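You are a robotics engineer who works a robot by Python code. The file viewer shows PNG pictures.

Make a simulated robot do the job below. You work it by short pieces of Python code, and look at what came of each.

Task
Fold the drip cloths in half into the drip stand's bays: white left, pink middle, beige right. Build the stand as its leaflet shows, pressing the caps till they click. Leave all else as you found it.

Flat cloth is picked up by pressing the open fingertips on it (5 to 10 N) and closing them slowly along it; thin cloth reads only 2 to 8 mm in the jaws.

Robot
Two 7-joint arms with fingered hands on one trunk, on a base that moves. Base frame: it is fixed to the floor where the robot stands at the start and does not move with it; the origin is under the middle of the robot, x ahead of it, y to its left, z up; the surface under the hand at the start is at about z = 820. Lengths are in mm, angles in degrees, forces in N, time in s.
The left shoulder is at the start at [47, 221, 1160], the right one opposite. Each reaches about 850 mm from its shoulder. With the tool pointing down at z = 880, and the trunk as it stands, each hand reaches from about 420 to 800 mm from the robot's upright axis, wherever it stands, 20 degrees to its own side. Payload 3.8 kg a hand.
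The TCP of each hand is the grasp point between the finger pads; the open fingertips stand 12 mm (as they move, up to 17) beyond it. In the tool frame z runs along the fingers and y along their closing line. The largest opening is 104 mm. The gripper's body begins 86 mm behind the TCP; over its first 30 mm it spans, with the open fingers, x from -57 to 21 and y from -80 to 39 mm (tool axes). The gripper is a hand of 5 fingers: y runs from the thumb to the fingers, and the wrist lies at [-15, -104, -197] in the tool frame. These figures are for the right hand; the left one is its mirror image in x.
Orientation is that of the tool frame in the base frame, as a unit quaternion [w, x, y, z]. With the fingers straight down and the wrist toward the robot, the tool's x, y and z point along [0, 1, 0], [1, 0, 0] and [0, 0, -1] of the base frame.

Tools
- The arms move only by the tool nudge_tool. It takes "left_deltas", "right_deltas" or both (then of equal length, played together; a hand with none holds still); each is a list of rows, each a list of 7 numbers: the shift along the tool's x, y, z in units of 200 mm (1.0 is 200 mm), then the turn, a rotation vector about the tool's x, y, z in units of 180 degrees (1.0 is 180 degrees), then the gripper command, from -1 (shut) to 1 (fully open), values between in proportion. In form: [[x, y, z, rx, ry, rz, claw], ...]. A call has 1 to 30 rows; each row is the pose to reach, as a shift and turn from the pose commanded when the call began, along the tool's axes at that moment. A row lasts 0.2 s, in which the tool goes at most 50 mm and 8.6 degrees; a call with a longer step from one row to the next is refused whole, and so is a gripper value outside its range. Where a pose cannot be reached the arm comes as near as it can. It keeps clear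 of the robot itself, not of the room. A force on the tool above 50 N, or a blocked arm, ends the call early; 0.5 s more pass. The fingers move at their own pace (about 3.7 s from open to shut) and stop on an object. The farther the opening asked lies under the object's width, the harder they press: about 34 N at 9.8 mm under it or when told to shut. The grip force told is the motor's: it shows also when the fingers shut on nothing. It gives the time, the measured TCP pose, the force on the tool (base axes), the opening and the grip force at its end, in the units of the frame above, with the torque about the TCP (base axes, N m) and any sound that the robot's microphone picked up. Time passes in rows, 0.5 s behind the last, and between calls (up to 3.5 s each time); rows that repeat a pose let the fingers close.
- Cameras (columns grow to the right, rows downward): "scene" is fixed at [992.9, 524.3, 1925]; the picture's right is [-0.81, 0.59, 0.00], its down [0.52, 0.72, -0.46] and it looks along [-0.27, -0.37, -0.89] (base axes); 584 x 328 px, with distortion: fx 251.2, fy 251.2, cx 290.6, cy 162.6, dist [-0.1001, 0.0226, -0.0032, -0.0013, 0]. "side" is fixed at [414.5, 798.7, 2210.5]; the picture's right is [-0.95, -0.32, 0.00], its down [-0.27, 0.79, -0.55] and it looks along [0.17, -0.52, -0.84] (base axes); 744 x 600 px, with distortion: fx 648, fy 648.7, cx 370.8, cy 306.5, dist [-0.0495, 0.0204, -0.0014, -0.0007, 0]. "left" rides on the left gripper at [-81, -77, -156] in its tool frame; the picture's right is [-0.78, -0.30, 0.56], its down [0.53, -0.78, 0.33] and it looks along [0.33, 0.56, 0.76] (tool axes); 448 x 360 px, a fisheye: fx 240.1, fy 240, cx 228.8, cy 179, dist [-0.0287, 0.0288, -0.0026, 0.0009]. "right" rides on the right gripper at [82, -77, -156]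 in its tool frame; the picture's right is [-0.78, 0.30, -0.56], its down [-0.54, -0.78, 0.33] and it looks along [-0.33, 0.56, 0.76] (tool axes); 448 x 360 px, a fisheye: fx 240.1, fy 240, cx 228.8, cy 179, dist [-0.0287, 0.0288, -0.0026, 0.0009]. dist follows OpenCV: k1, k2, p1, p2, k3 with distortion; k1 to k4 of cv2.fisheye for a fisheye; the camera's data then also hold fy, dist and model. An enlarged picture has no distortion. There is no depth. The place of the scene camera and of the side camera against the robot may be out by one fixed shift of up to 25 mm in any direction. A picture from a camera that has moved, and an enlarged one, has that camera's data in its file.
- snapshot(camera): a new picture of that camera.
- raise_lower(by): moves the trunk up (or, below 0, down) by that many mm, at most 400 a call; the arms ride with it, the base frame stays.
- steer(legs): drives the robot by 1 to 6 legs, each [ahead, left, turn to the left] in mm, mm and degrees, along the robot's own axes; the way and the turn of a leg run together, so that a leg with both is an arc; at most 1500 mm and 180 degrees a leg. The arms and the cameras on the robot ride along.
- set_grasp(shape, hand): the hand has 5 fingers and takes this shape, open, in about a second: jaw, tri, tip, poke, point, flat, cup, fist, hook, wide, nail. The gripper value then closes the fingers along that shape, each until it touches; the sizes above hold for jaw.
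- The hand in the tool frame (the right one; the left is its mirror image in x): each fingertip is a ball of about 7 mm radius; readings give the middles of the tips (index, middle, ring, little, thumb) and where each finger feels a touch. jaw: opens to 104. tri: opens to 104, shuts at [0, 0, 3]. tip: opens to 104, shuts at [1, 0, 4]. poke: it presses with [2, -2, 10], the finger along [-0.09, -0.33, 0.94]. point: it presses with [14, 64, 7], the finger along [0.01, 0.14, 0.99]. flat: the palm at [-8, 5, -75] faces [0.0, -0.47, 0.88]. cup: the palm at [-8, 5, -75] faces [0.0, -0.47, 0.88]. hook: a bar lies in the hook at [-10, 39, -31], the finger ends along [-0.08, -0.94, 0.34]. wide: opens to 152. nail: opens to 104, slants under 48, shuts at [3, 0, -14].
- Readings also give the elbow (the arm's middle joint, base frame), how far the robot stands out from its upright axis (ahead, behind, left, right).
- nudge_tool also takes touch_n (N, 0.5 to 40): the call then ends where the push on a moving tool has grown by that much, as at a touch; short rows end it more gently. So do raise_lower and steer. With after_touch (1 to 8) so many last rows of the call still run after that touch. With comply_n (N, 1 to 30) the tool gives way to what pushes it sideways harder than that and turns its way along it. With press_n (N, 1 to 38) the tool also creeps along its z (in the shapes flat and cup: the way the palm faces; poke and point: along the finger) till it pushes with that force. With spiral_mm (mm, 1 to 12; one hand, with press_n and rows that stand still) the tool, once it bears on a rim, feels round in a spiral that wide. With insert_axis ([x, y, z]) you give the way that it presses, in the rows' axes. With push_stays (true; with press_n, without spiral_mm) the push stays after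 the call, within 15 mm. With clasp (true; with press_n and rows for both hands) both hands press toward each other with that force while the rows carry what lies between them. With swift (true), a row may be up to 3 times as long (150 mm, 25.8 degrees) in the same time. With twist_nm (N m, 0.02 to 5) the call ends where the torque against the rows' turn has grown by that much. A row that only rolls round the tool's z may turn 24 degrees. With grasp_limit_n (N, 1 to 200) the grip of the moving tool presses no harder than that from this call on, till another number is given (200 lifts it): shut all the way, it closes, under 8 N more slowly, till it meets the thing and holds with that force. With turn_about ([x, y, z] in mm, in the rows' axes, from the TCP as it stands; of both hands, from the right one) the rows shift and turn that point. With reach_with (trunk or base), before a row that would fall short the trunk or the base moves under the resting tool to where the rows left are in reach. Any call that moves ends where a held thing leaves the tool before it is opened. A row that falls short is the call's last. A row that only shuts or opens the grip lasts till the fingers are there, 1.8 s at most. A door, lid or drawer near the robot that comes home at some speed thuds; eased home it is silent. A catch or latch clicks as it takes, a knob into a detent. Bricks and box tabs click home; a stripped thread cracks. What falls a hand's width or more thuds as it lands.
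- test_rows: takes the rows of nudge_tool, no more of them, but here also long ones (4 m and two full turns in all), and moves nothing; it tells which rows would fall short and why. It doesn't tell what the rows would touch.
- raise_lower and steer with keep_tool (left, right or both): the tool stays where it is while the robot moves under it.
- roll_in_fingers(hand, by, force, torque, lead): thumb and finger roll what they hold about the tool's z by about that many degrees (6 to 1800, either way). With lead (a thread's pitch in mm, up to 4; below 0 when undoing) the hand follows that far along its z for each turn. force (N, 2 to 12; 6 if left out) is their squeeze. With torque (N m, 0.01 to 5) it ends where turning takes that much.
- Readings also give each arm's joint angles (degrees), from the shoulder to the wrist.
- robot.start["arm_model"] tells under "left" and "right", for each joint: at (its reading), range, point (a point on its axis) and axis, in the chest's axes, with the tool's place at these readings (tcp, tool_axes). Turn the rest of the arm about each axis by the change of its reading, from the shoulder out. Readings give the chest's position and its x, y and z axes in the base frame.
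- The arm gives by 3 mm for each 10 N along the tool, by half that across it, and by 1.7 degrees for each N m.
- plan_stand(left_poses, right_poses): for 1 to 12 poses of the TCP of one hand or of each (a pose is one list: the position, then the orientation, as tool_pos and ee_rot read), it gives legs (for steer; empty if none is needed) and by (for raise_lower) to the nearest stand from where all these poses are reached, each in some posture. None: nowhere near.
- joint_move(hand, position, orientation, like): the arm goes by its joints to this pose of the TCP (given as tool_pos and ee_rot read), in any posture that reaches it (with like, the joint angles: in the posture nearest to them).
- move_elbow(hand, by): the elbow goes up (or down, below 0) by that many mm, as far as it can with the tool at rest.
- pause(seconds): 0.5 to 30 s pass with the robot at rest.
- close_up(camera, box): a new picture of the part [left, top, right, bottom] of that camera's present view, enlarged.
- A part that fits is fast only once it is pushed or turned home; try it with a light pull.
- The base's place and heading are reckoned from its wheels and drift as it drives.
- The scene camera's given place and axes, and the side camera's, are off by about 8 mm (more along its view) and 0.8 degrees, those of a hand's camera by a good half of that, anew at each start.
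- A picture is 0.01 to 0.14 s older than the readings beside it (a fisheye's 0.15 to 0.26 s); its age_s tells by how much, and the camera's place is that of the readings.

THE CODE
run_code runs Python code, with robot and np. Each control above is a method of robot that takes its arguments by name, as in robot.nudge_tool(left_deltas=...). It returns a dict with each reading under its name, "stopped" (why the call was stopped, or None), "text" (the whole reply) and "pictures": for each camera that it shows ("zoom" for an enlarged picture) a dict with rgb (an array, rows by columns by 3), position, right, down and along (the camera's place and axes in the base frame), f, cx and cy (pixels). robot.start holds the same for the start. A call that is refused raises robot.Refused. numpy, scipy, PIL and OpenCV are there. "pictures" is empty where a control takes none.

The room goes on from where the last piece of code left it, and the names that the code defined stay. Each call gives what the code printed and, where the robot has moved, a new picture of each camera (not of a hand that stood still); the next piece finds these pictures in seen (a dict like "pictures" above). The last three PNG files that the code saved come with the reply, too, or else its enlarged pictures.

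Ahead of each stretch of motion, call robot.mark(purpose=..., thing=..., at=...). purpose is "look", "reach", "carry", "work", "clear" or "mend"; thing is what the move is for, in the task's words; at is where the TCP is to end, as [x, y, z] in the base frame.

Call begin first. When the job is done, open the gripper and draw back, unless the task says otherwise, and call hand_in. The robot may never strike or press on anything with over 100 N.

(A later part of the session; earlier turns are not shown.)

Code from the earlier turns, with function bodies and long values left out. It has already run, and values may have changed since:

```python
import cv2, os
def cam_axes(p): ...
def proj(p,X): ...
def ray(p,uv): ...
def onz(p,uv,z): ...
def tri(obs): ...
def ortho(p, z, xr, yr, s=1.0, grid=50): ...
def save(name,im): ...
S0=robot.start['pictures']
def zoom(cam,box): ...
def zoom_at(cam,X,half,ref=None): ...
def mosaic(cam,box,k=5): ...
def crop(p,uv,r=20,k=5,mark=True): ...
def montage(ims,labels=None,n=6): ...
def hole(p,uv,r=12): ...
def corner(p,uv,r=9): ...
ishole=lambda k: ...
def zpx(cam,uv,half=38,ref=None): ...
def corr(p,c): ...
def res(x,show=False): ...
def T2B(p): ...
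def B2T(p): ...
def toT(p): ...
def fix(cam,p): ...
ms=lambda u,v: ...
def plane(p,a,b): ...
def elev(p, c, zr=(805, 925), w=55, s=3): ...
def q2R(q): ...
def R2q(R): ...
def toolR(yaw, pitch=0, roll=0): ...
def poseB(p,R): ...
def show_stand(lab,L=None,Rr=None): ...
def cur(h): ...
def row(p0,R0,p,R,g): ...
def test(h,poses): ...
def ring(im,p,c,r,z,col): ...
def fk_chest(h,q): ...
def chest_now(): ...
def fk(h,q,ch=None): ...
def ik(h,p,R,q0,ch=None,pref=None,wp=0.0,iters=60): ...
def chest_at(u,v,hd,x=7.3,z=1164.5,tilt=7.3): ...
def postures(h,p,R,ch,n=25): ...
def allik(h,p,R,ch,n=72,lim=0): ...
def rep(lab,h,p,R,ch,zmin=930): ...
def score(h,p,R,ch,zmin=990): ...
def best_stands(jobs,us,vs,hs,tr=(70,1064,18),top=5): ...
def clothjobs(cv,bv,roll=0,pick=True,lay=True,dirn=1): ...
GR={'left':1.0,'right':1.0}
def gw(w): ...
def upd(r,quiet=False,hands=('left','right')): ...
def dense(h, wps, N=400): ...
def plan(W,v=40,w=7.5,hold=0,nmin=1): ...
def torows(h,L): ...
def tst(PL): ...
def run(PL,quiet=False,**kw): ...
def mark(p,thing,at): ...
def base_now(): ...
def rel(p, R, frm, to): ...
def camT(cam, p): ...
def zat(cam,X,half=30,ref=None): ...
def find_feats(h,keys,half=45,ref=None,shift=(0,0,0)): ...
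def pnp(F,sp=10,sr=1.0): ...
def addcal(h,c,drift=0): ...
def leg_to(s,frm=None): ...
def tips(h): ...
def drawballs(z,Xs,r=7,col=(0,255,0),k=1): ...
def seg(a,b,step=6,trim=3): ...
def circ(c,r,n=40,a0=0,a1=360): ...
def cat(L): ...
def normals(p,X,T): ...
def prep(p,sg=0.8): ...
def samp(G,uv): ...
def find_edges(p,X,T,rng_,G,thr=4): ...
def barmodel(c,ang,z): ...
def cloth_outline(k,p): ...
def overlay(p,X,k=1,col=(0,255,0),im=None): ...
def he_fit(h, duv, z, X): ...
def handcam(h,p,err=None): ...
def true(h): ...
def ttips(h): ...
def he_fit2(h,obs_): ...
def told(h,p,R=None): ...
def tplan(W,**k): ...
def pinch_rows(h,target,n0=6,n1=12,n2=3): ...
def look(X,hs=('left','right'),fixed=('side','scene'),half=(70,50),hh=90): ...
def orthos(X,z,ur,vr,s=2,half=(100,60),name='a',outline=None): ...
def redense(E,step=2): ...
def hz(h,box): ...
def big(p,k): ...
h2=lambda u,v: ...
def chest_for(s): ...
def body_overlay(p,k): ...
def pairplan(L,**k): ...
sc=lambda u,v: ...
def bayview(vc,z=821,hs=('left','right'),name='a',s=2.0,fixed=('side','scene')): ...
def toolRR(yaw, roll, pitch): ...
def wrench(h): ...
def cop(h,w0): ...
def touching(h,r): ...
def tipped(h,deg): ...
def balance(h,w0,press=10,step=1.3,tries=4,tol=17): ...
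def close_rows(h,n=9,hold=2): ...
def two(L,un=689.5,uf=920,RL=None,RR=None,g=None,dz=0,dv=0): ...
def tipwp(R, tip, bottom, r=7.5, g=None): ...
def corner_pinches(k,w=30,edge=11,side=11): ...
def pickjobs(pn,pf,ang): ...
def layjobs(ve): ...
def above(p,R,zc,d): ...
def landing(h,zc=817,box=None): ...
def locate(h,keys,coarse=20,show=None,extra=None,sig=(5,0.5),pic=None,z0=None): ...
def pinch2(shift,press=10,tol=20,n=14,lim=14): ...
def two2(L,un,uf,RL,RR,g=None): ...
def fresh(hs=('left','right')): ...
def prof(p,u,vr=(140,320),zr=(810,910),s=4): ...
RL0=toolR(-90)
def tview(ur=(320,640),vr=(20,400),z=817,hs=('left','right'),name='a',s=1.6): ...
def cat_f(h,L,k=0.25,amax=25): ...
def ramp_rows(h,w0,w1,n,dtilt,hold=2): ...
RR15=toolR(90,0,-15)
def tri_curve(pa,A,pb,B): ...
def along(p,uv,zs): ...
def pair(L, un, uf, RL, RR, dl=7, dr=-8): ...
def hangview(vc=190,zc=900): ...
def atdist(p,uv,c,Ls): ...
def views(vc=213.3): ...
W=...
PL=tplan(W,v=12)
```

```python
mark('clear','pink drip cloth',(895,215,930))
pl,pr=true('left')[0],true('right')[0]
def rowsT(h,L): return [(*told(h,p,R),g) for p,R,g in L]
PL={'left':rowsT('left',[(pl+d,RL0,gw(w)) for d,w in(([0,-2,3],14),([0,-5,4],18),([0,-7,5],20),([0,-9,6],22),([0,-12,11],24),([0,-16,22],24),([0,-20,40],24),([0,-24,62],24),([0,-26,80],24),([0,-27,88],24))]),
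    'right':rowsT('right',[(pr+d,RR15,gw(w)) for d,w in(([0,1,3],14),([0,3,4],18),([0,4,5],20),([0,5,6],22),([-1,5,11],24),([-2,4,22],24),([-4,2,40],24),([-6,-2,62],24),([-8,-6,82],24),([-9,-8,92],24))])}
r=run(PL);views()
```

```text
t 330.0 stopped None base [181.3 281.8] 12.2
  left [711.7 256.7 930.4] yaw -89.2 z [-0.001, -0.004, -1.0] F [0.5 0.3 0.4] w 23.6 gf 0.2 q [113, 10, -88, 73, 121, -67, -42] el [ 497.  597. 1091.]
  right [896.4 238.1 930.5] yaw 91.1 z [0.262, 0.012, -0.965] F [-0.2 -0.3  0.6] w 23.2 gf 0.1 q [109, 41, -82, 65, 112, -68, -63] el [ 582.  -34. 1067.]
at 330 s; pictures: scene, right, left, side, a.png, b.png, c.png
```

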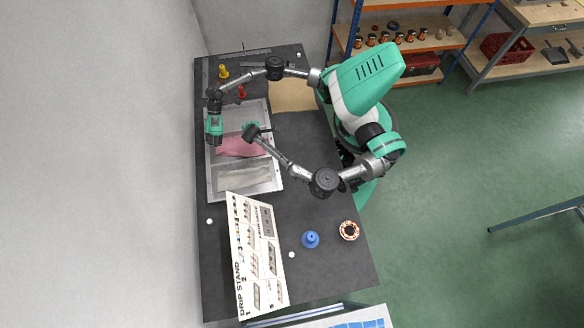

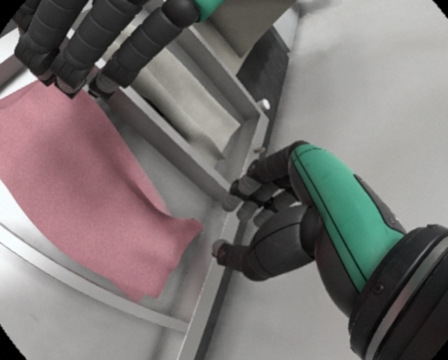

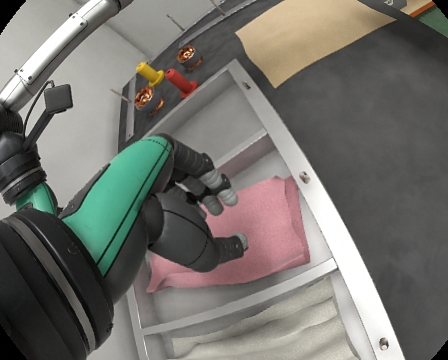

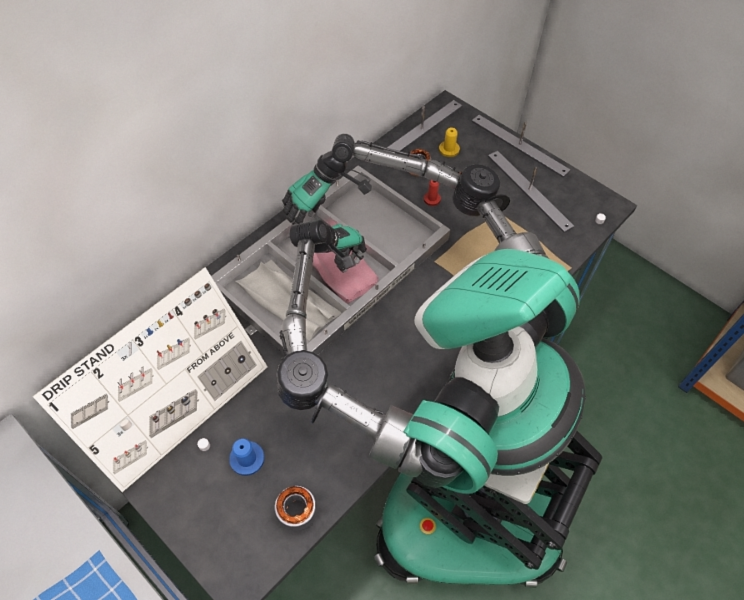

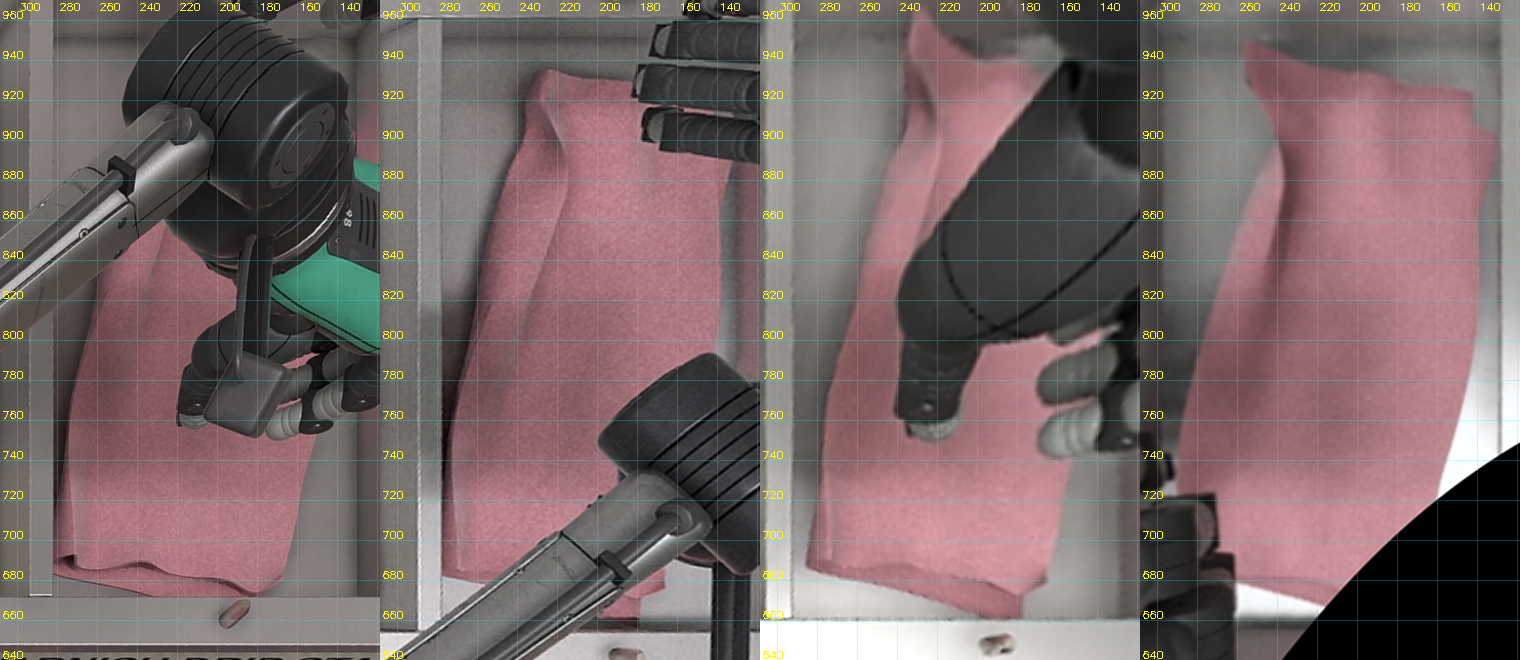

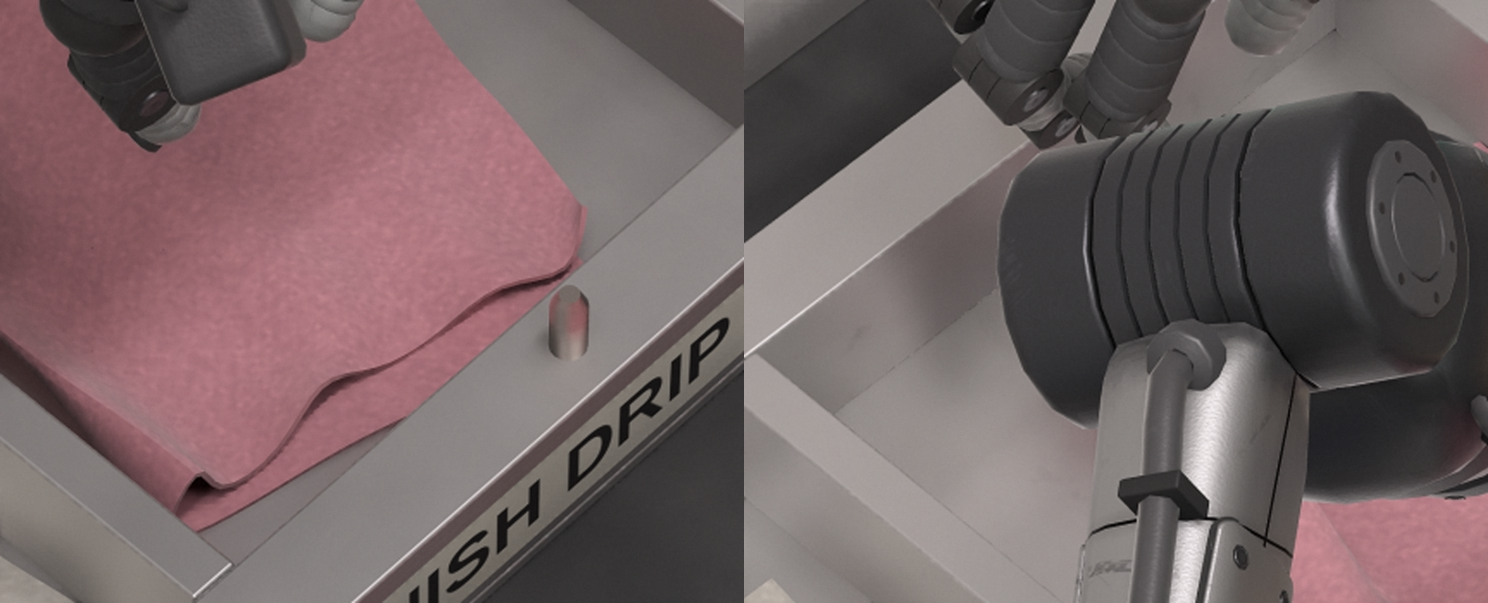

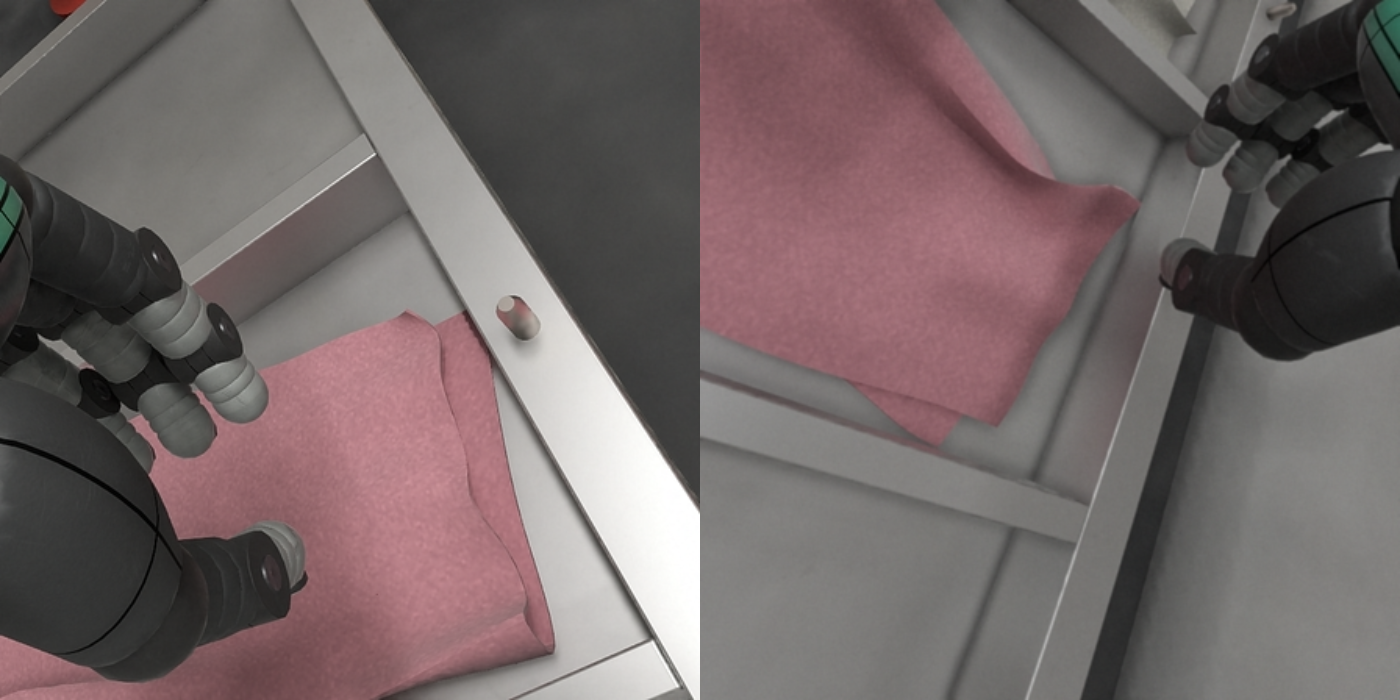

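```python
CAMP={'scene':np.array(camT('scene',S0['scene'])['position']),'side':np.array(camT('side',S0['side'])['position'])}
def tri_ortho(obs,z=821):
    A=np.zeros((3,3));b=np.zeros(3);L=[]
    for cam,(u,v) in obs:
        c=CAMP[cam] if cam in CAMP else np.array(handcam(cam,seen[cam])['position']);d=np.array([u,v,z])-c;d/=np.linalg.norm(d);M=np.eye(3)-np.outer(d,d);A+=M;b+=M@c;L.append((c,d))
    X=np.linalg.solve(A,b);return X,[round(float(np.linalg.norm(np.cross(X-c,d))),1) for c,d in L]
print(tri_ortho([('scene',(935,226)),('right',(950,256))]),tri_ortho([('scene',(885,214)),('right',(885,237))]))
```

```text
(array([929. , 242.6, 848.4]), [0.3, 0.3]) (array([878.3, 228.2, 841.4]), [3.0, 3.0])
at 330 s; pictures: none, as the robot has not moved
```

```python
mark('work','pink drip cloth',(905,305,852))
Rs=toolRR(90,-5,28) if False else toolR(90,28,-5);print(Rs.round(2))
th=(0,-43,3)
W={'right':[tipwp(Rs,th,(905,195,868),g=gw(66)),tipwp(Rs,th,(906,205,832),g=gw(70)),tipwp(Rs,th,(906,228,826),g=gw(70)),tipwp(Rs,th,(906,262,825.5),g=gw(70)),tipwp(Rs,th,(906,276,826),g=gw(70))]}
for w in W['right']: print(np.round(w[0]),np.round(w[0]+Rs@[6,42,4]),np.round(w[0]+Rs@[-43,42,-12]))
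PL=tplan(W,v=11,w=5)
if tst(PL):
    r=run(PL);views()
```

```text
[[-1.   0.   0.1]
 [ 0.   0.9  0.5]
 [-0.1  0.5 -0.9]]
[905. 232. 898.] [899. 271. 914.] [947. 261. 932.]
[906. 242. 862.] [900. 281. 878.] [948. 271. 896.]
[906. 265. 856.] [900. 304. 872.] [948. 294. 890.]
[906. 299. 856.] [900. 338. 872.] [948. 328. 889.]
[906. 313. 856.] [900. 352. 872.] [948. 342. 890.]
test 17 rows: every row is in reach
t 333.8 stopped None base [181.3 281.8] 12.2
  right [907.5 334.5 857.2] yaw 91.4 z [0.077, 0.474, -0.877] F [-0.7 -0.6  1.4] w 70.5 gf 0.0 q [92, 26, -71, 40, 136, -65, -84] el [599.  39. 996.]
at 334 s; pictures: scene, right, side, a.png, b.png, c.png
```

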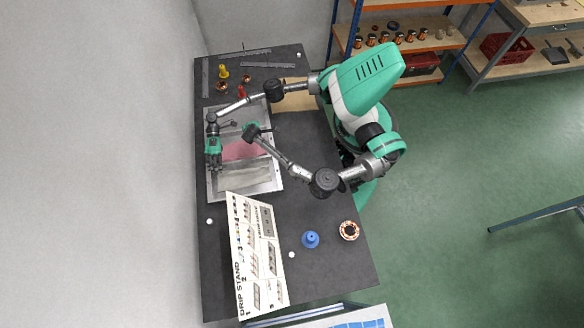

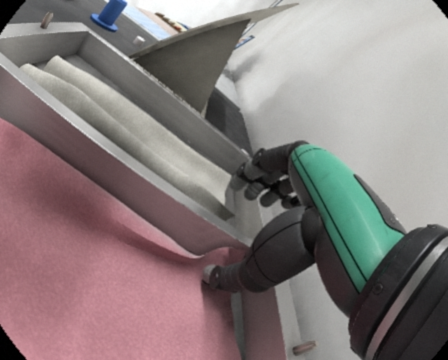

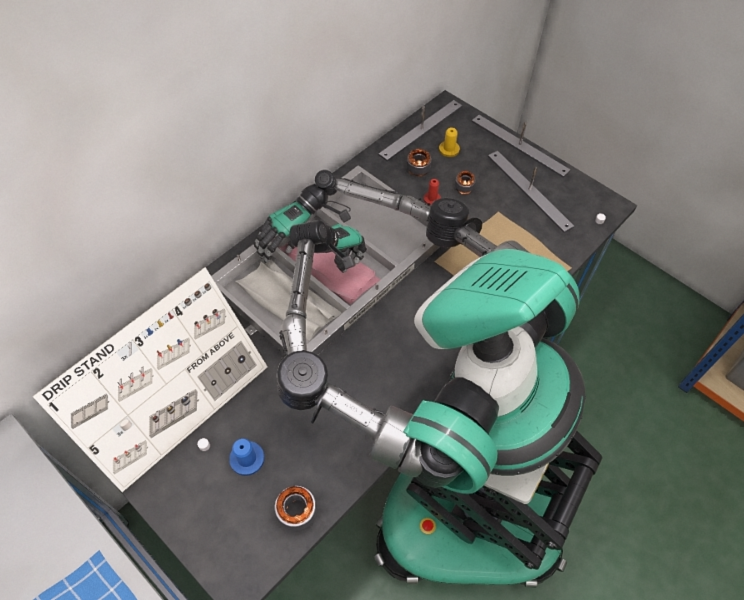

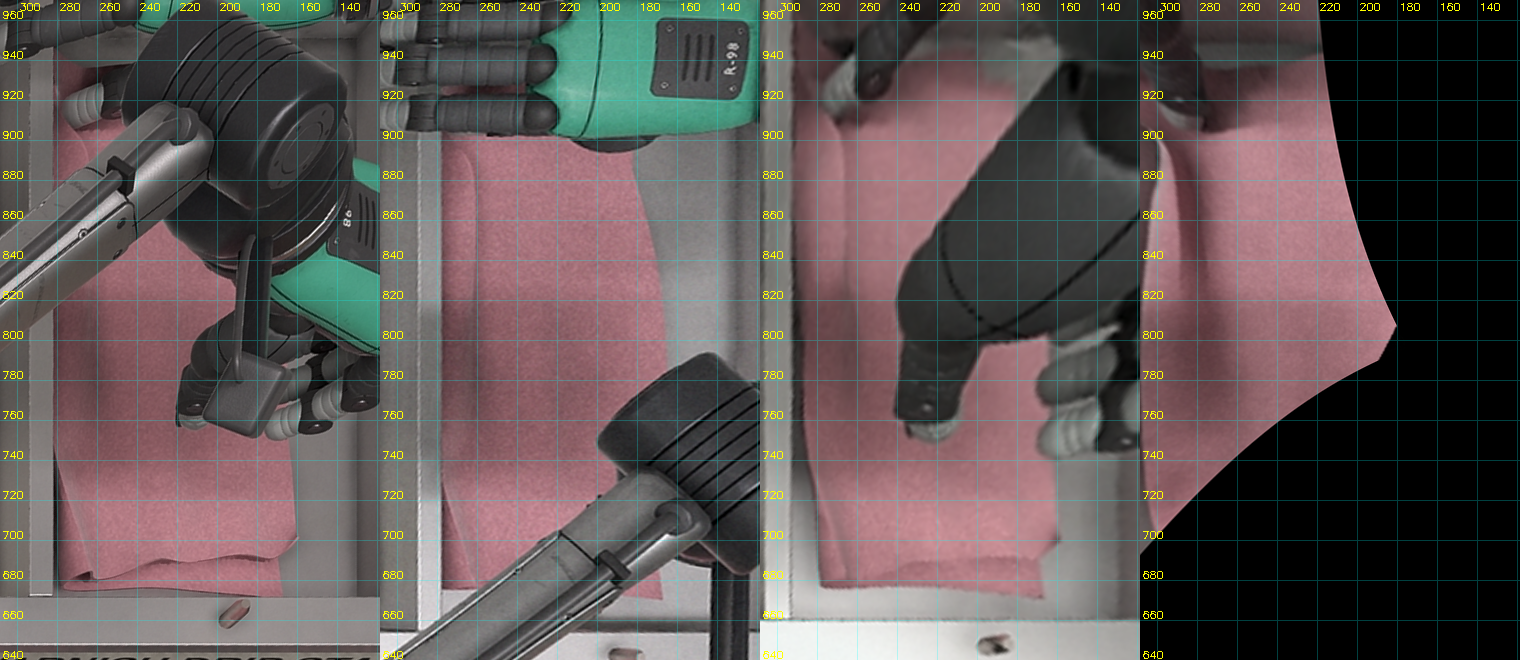

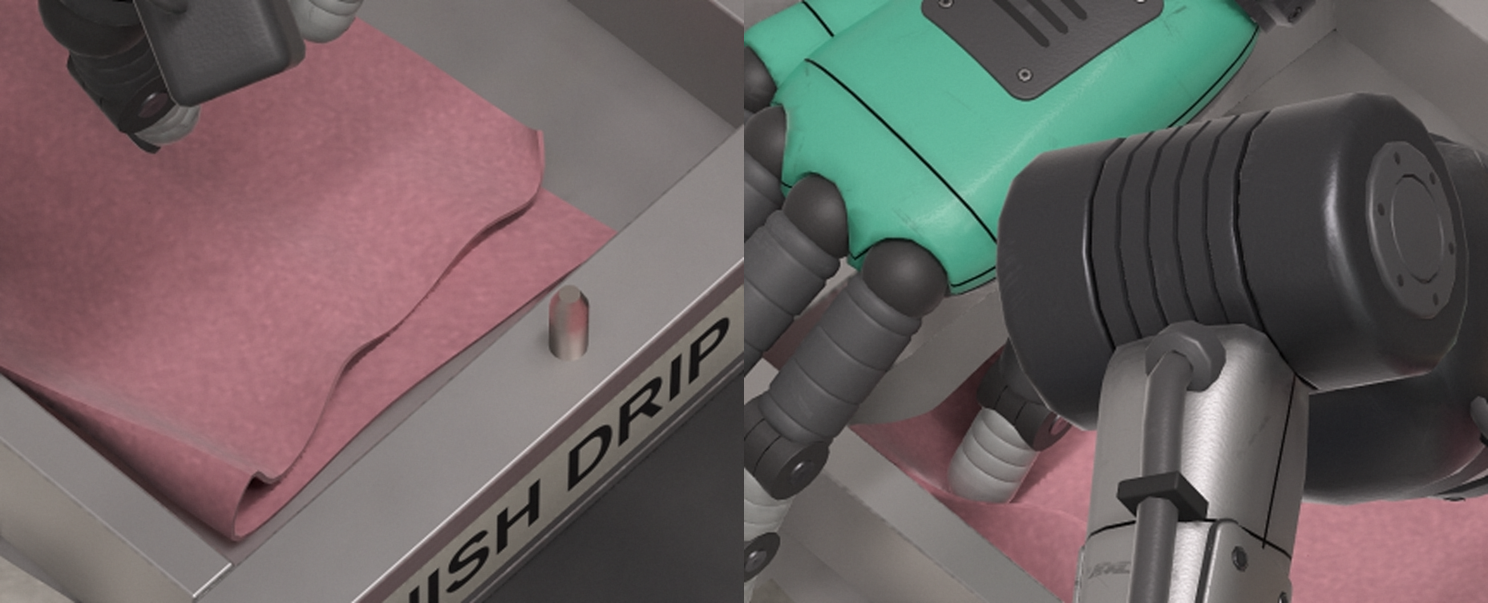

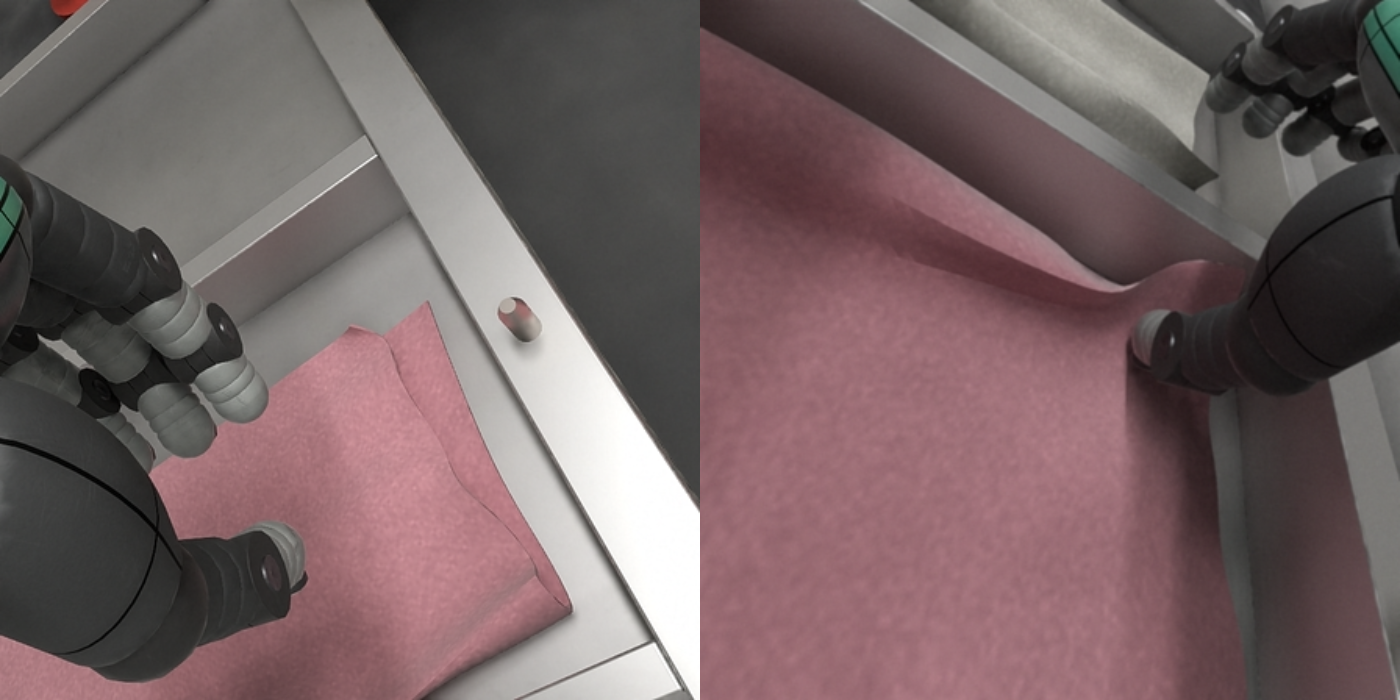

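```python
mark('clear','pink drip cloth',(880,225,940))
pr=true('right')[0]
PL=tplan({'right':[(pr+[0,-14,6],None,None),(pr+[-5,-45,45],toolR(90,18,-6),None),((880,235,945),toolR(90,0,-10),gw(62))]},v=16,w=6)
if tst(PL):
    r=run(PL);fresh();locate('right',['tray'],3);bayview(213.3)
    ZR=handcam('right',zoom('right',[90,170,260,340]));save('b',cv2.resize(ZR['rgb'],(896,896)))
```

```text
test 9 rows: every row is in reach
t 336.7 stopped None base [181.3 281.8] 12.2
  right [881.2 255.9 947.1] yaw 91.4 z [0.171, 0.003, -0.985] F [-0.7 -0.1  0.1] w 62.5 gf 0.2 q [112, 37, -84, 61, 116, -73, -60] el [ 588.  -16. 1081.]
right err [ -1.1 -21.7  -2. ] [0.09, -0.06, -1.17] pts 278 / 402 med px 0.28 true [880.1 234.2 945.1]
at 337 s; pictures: scene, right, side, a.png, b.png
```

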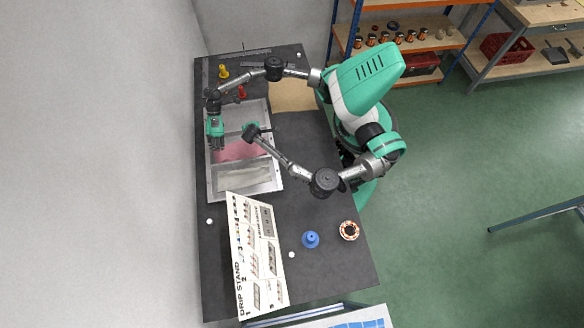

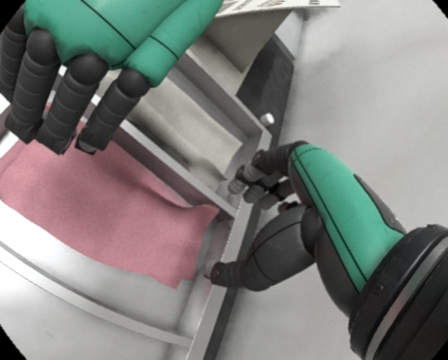

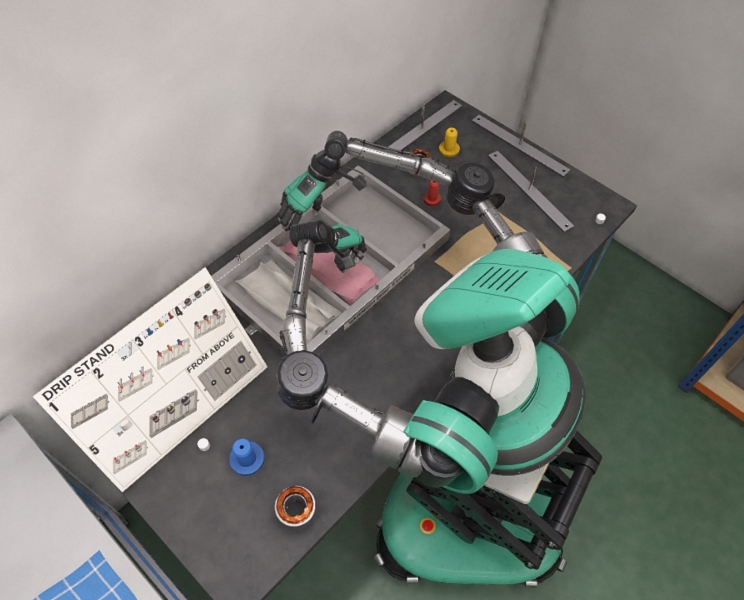

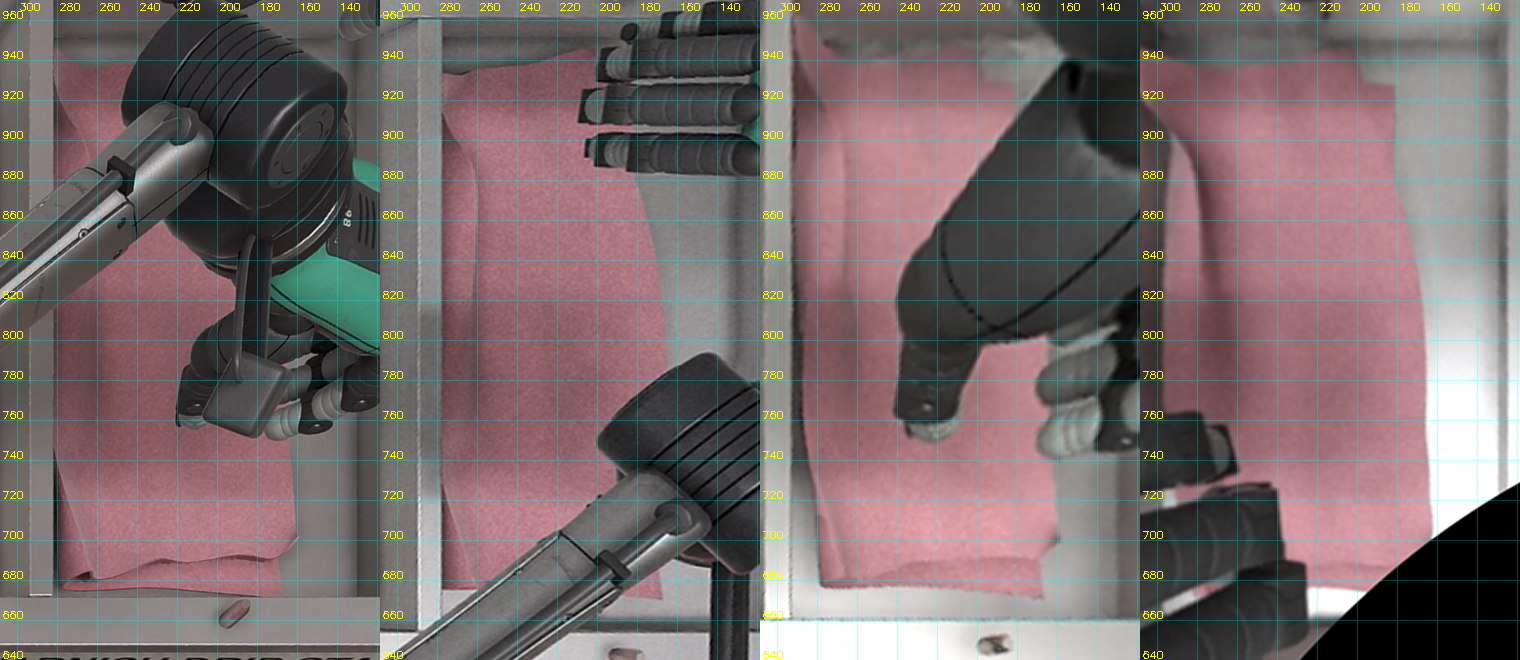

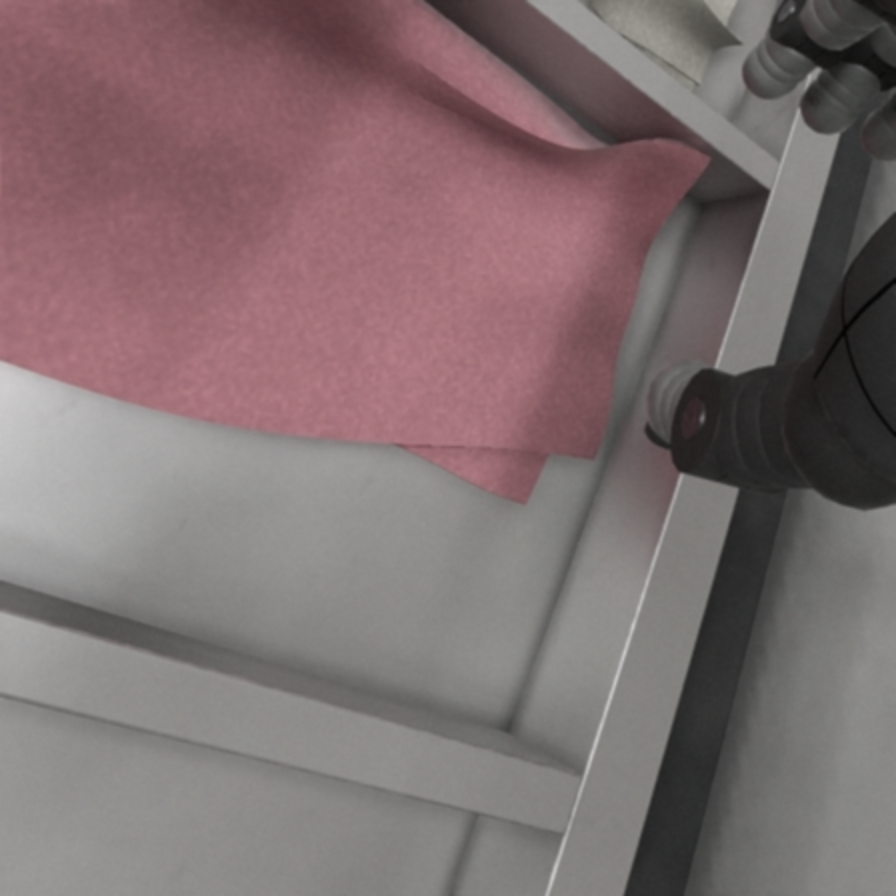

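```python
mark('work','pink drip cloth',(897,229,834))
Rs=toolR(90,3.5,-5)
PL=tplan({'right':[((895,234,875),Rs,gw(30)),((897,235,838),Rs,gw(24))]},v=14,nmin=8)
if tst(PL):
    r=run(PL,quiet=True)
    p,R=cur('right');g=GR['right']
    L=[(p+[0,0,-2],R,g)]*4+[(p+[0,-d,-2],R,g) for d in(3,9,16,22,26,28)]+[(p+[0,-28+2.1*k,-2],R,gw(24+4.2*k)) for k in range(1,11)];L+=[L[-1]]*2
    r=run({'right':L},press_n=5);print(ttips('right'));fresh();bayview(213.3)
    ZR=handcam('right',zoom('right',[120,130,300,310]));save('b',cv2.resize(ZR['rgb'],(896,896)))
```

```text
test 9 rows: every row is in reach
t 343.8 stopped None base [181.4 281.7] 12.2
  right [898.8 249.8 836. ] yaw 91.2 z [0.092, 0.056, -0.994] F [-0.1 -1.   5.1] w 54.3 gf 3.7 q [99, 33, -82, 49, 118, -70, -71] el [ 596.    6. 1027.]
[[891.7 261.9 831.6]
 [909.1 263.1 832.9]
 [925.8 261.3 839.1]
 [938.5 261.3 851.5]
 [898.5 194.1 828.9]]
at 344 s; pictures: scene, right, side, a.png, b.png
```

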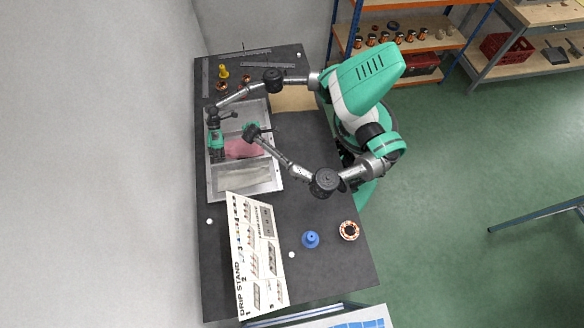

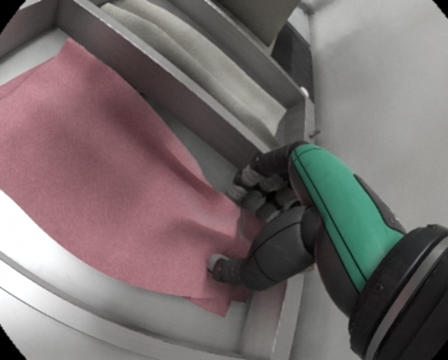

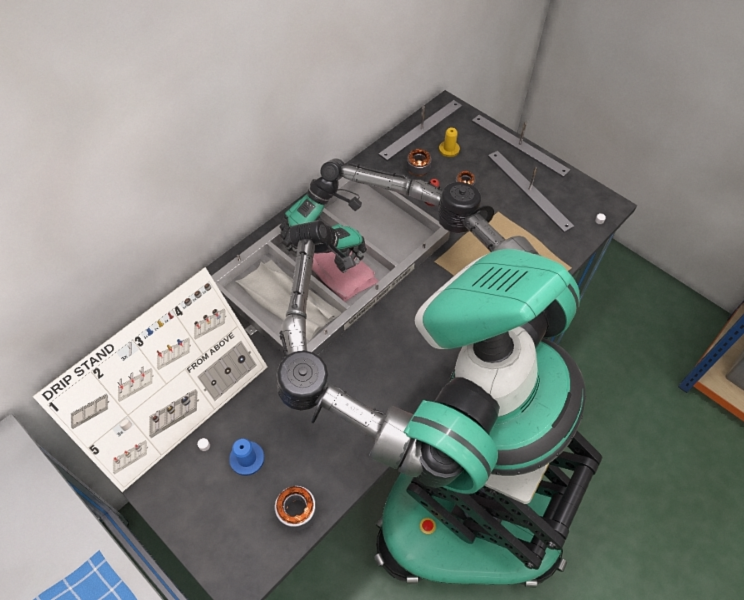

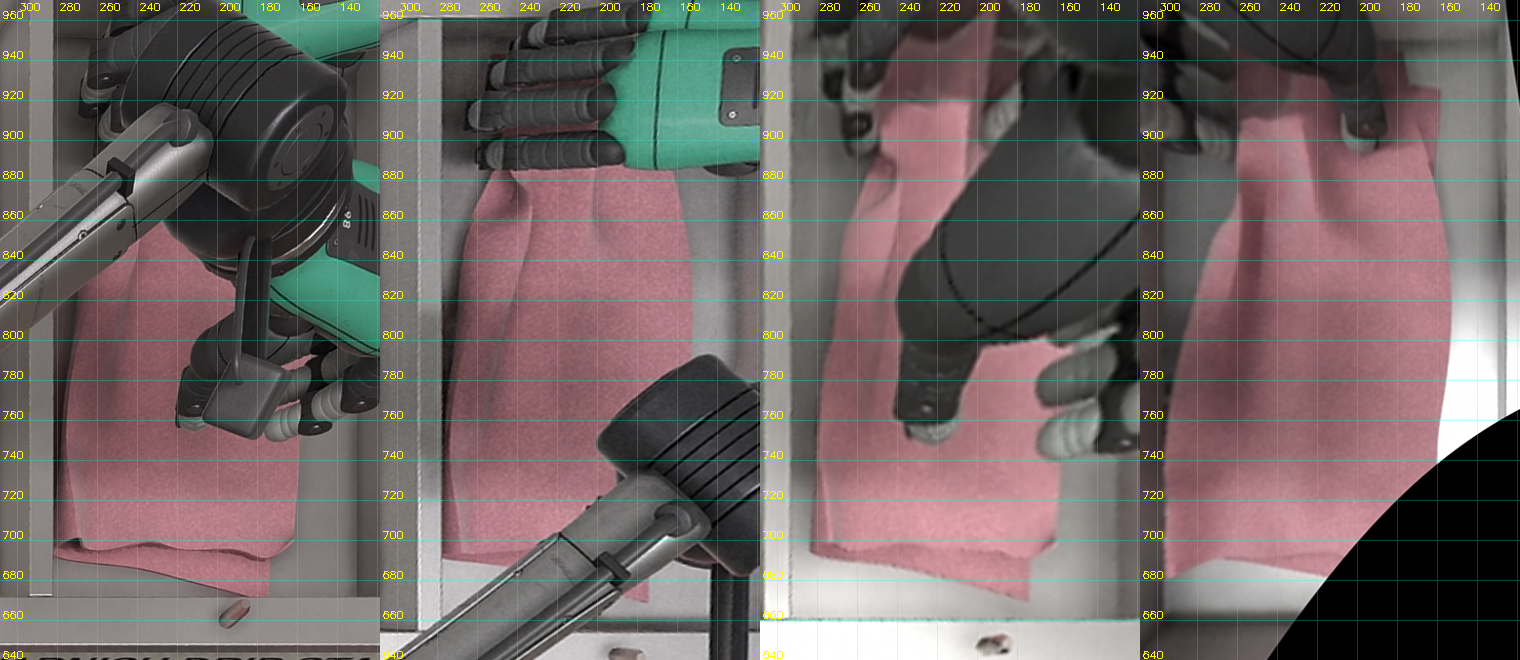

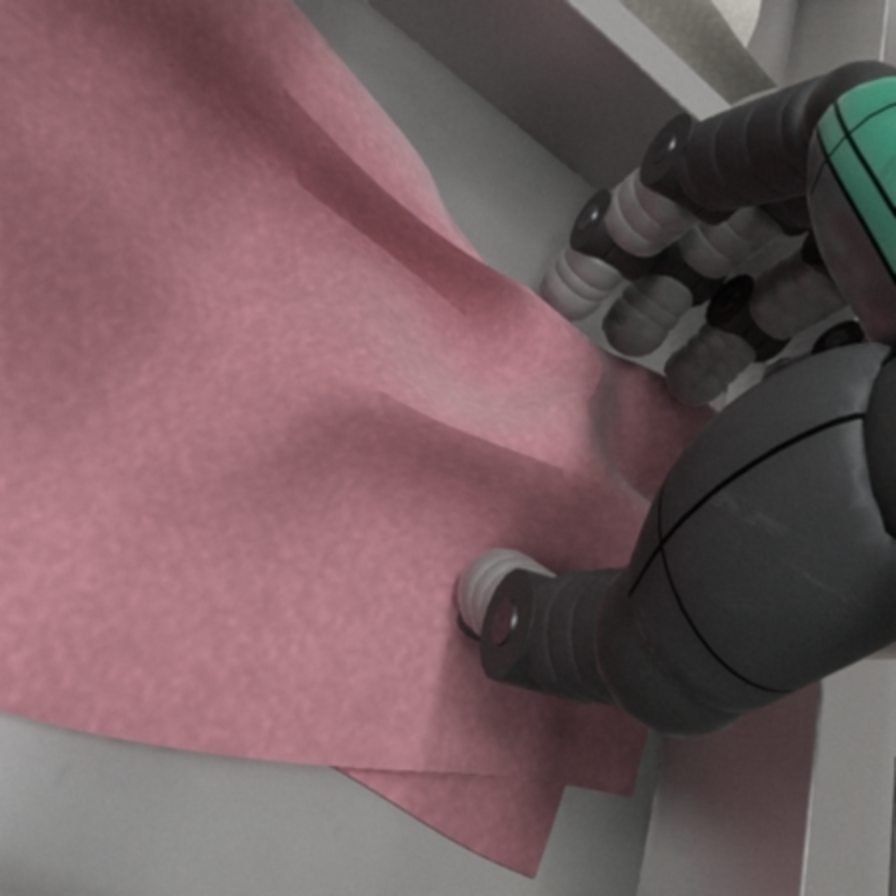

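```python
mark('clear','pink drip cloth',(870,200,950))
pr=true('right')[0]
PL=tplan({'right':[(pr+[0,-1,14],None,gw(56)),(pr+[-4,-6,55],None,gw(58)),((870,200,950),toolR(90,0,-5),gw(66))],'left':[((708,250,935),None,gw(30)),((690,265,950),None,gw(45)),((660,290,965),None,gw(66))]},v=16,w=6)
if tst(PL):
    r=run(PL);fresh();bayview(213.3)
    ZR=handcam('right',zoom('right',[90,140,260,310]));save('b',cv2.resize(ZR['rgb'],(896,896)))
    save('c',montage([zat('side',np.array((900,225,830.)),30,S0['side'])['rgb'],zat('side',np.array((720,225,830.)),30,S0['side'])['rgb']],n=2))
```

```text
test 9 rows: every row is in reach
t 346.5 stopped None base [181.3 281.8] 12.2
  right [870.5 221.7 949.8] yaw 91.3 z [0.084, 0.007, -0.996] F [-0.4  0.   0.2] w 63.3 gf 0.0 q [110, 40, -81, 60, 117, -80, -60] el [ 584.  -29. 1075.]
  left [663.1 304.7 966.8] yaw -89.2 z [-0.001, -0.006, -1.0] F [0.2 0.1 0.6] w 65.5 gf 0.0 q [117, 23, -86, 89, 123, -68, -37] el [ 467.  659. 1109.]
at 347 s; pictures: scene, right, left, side, a.png, b.png, c.png
```

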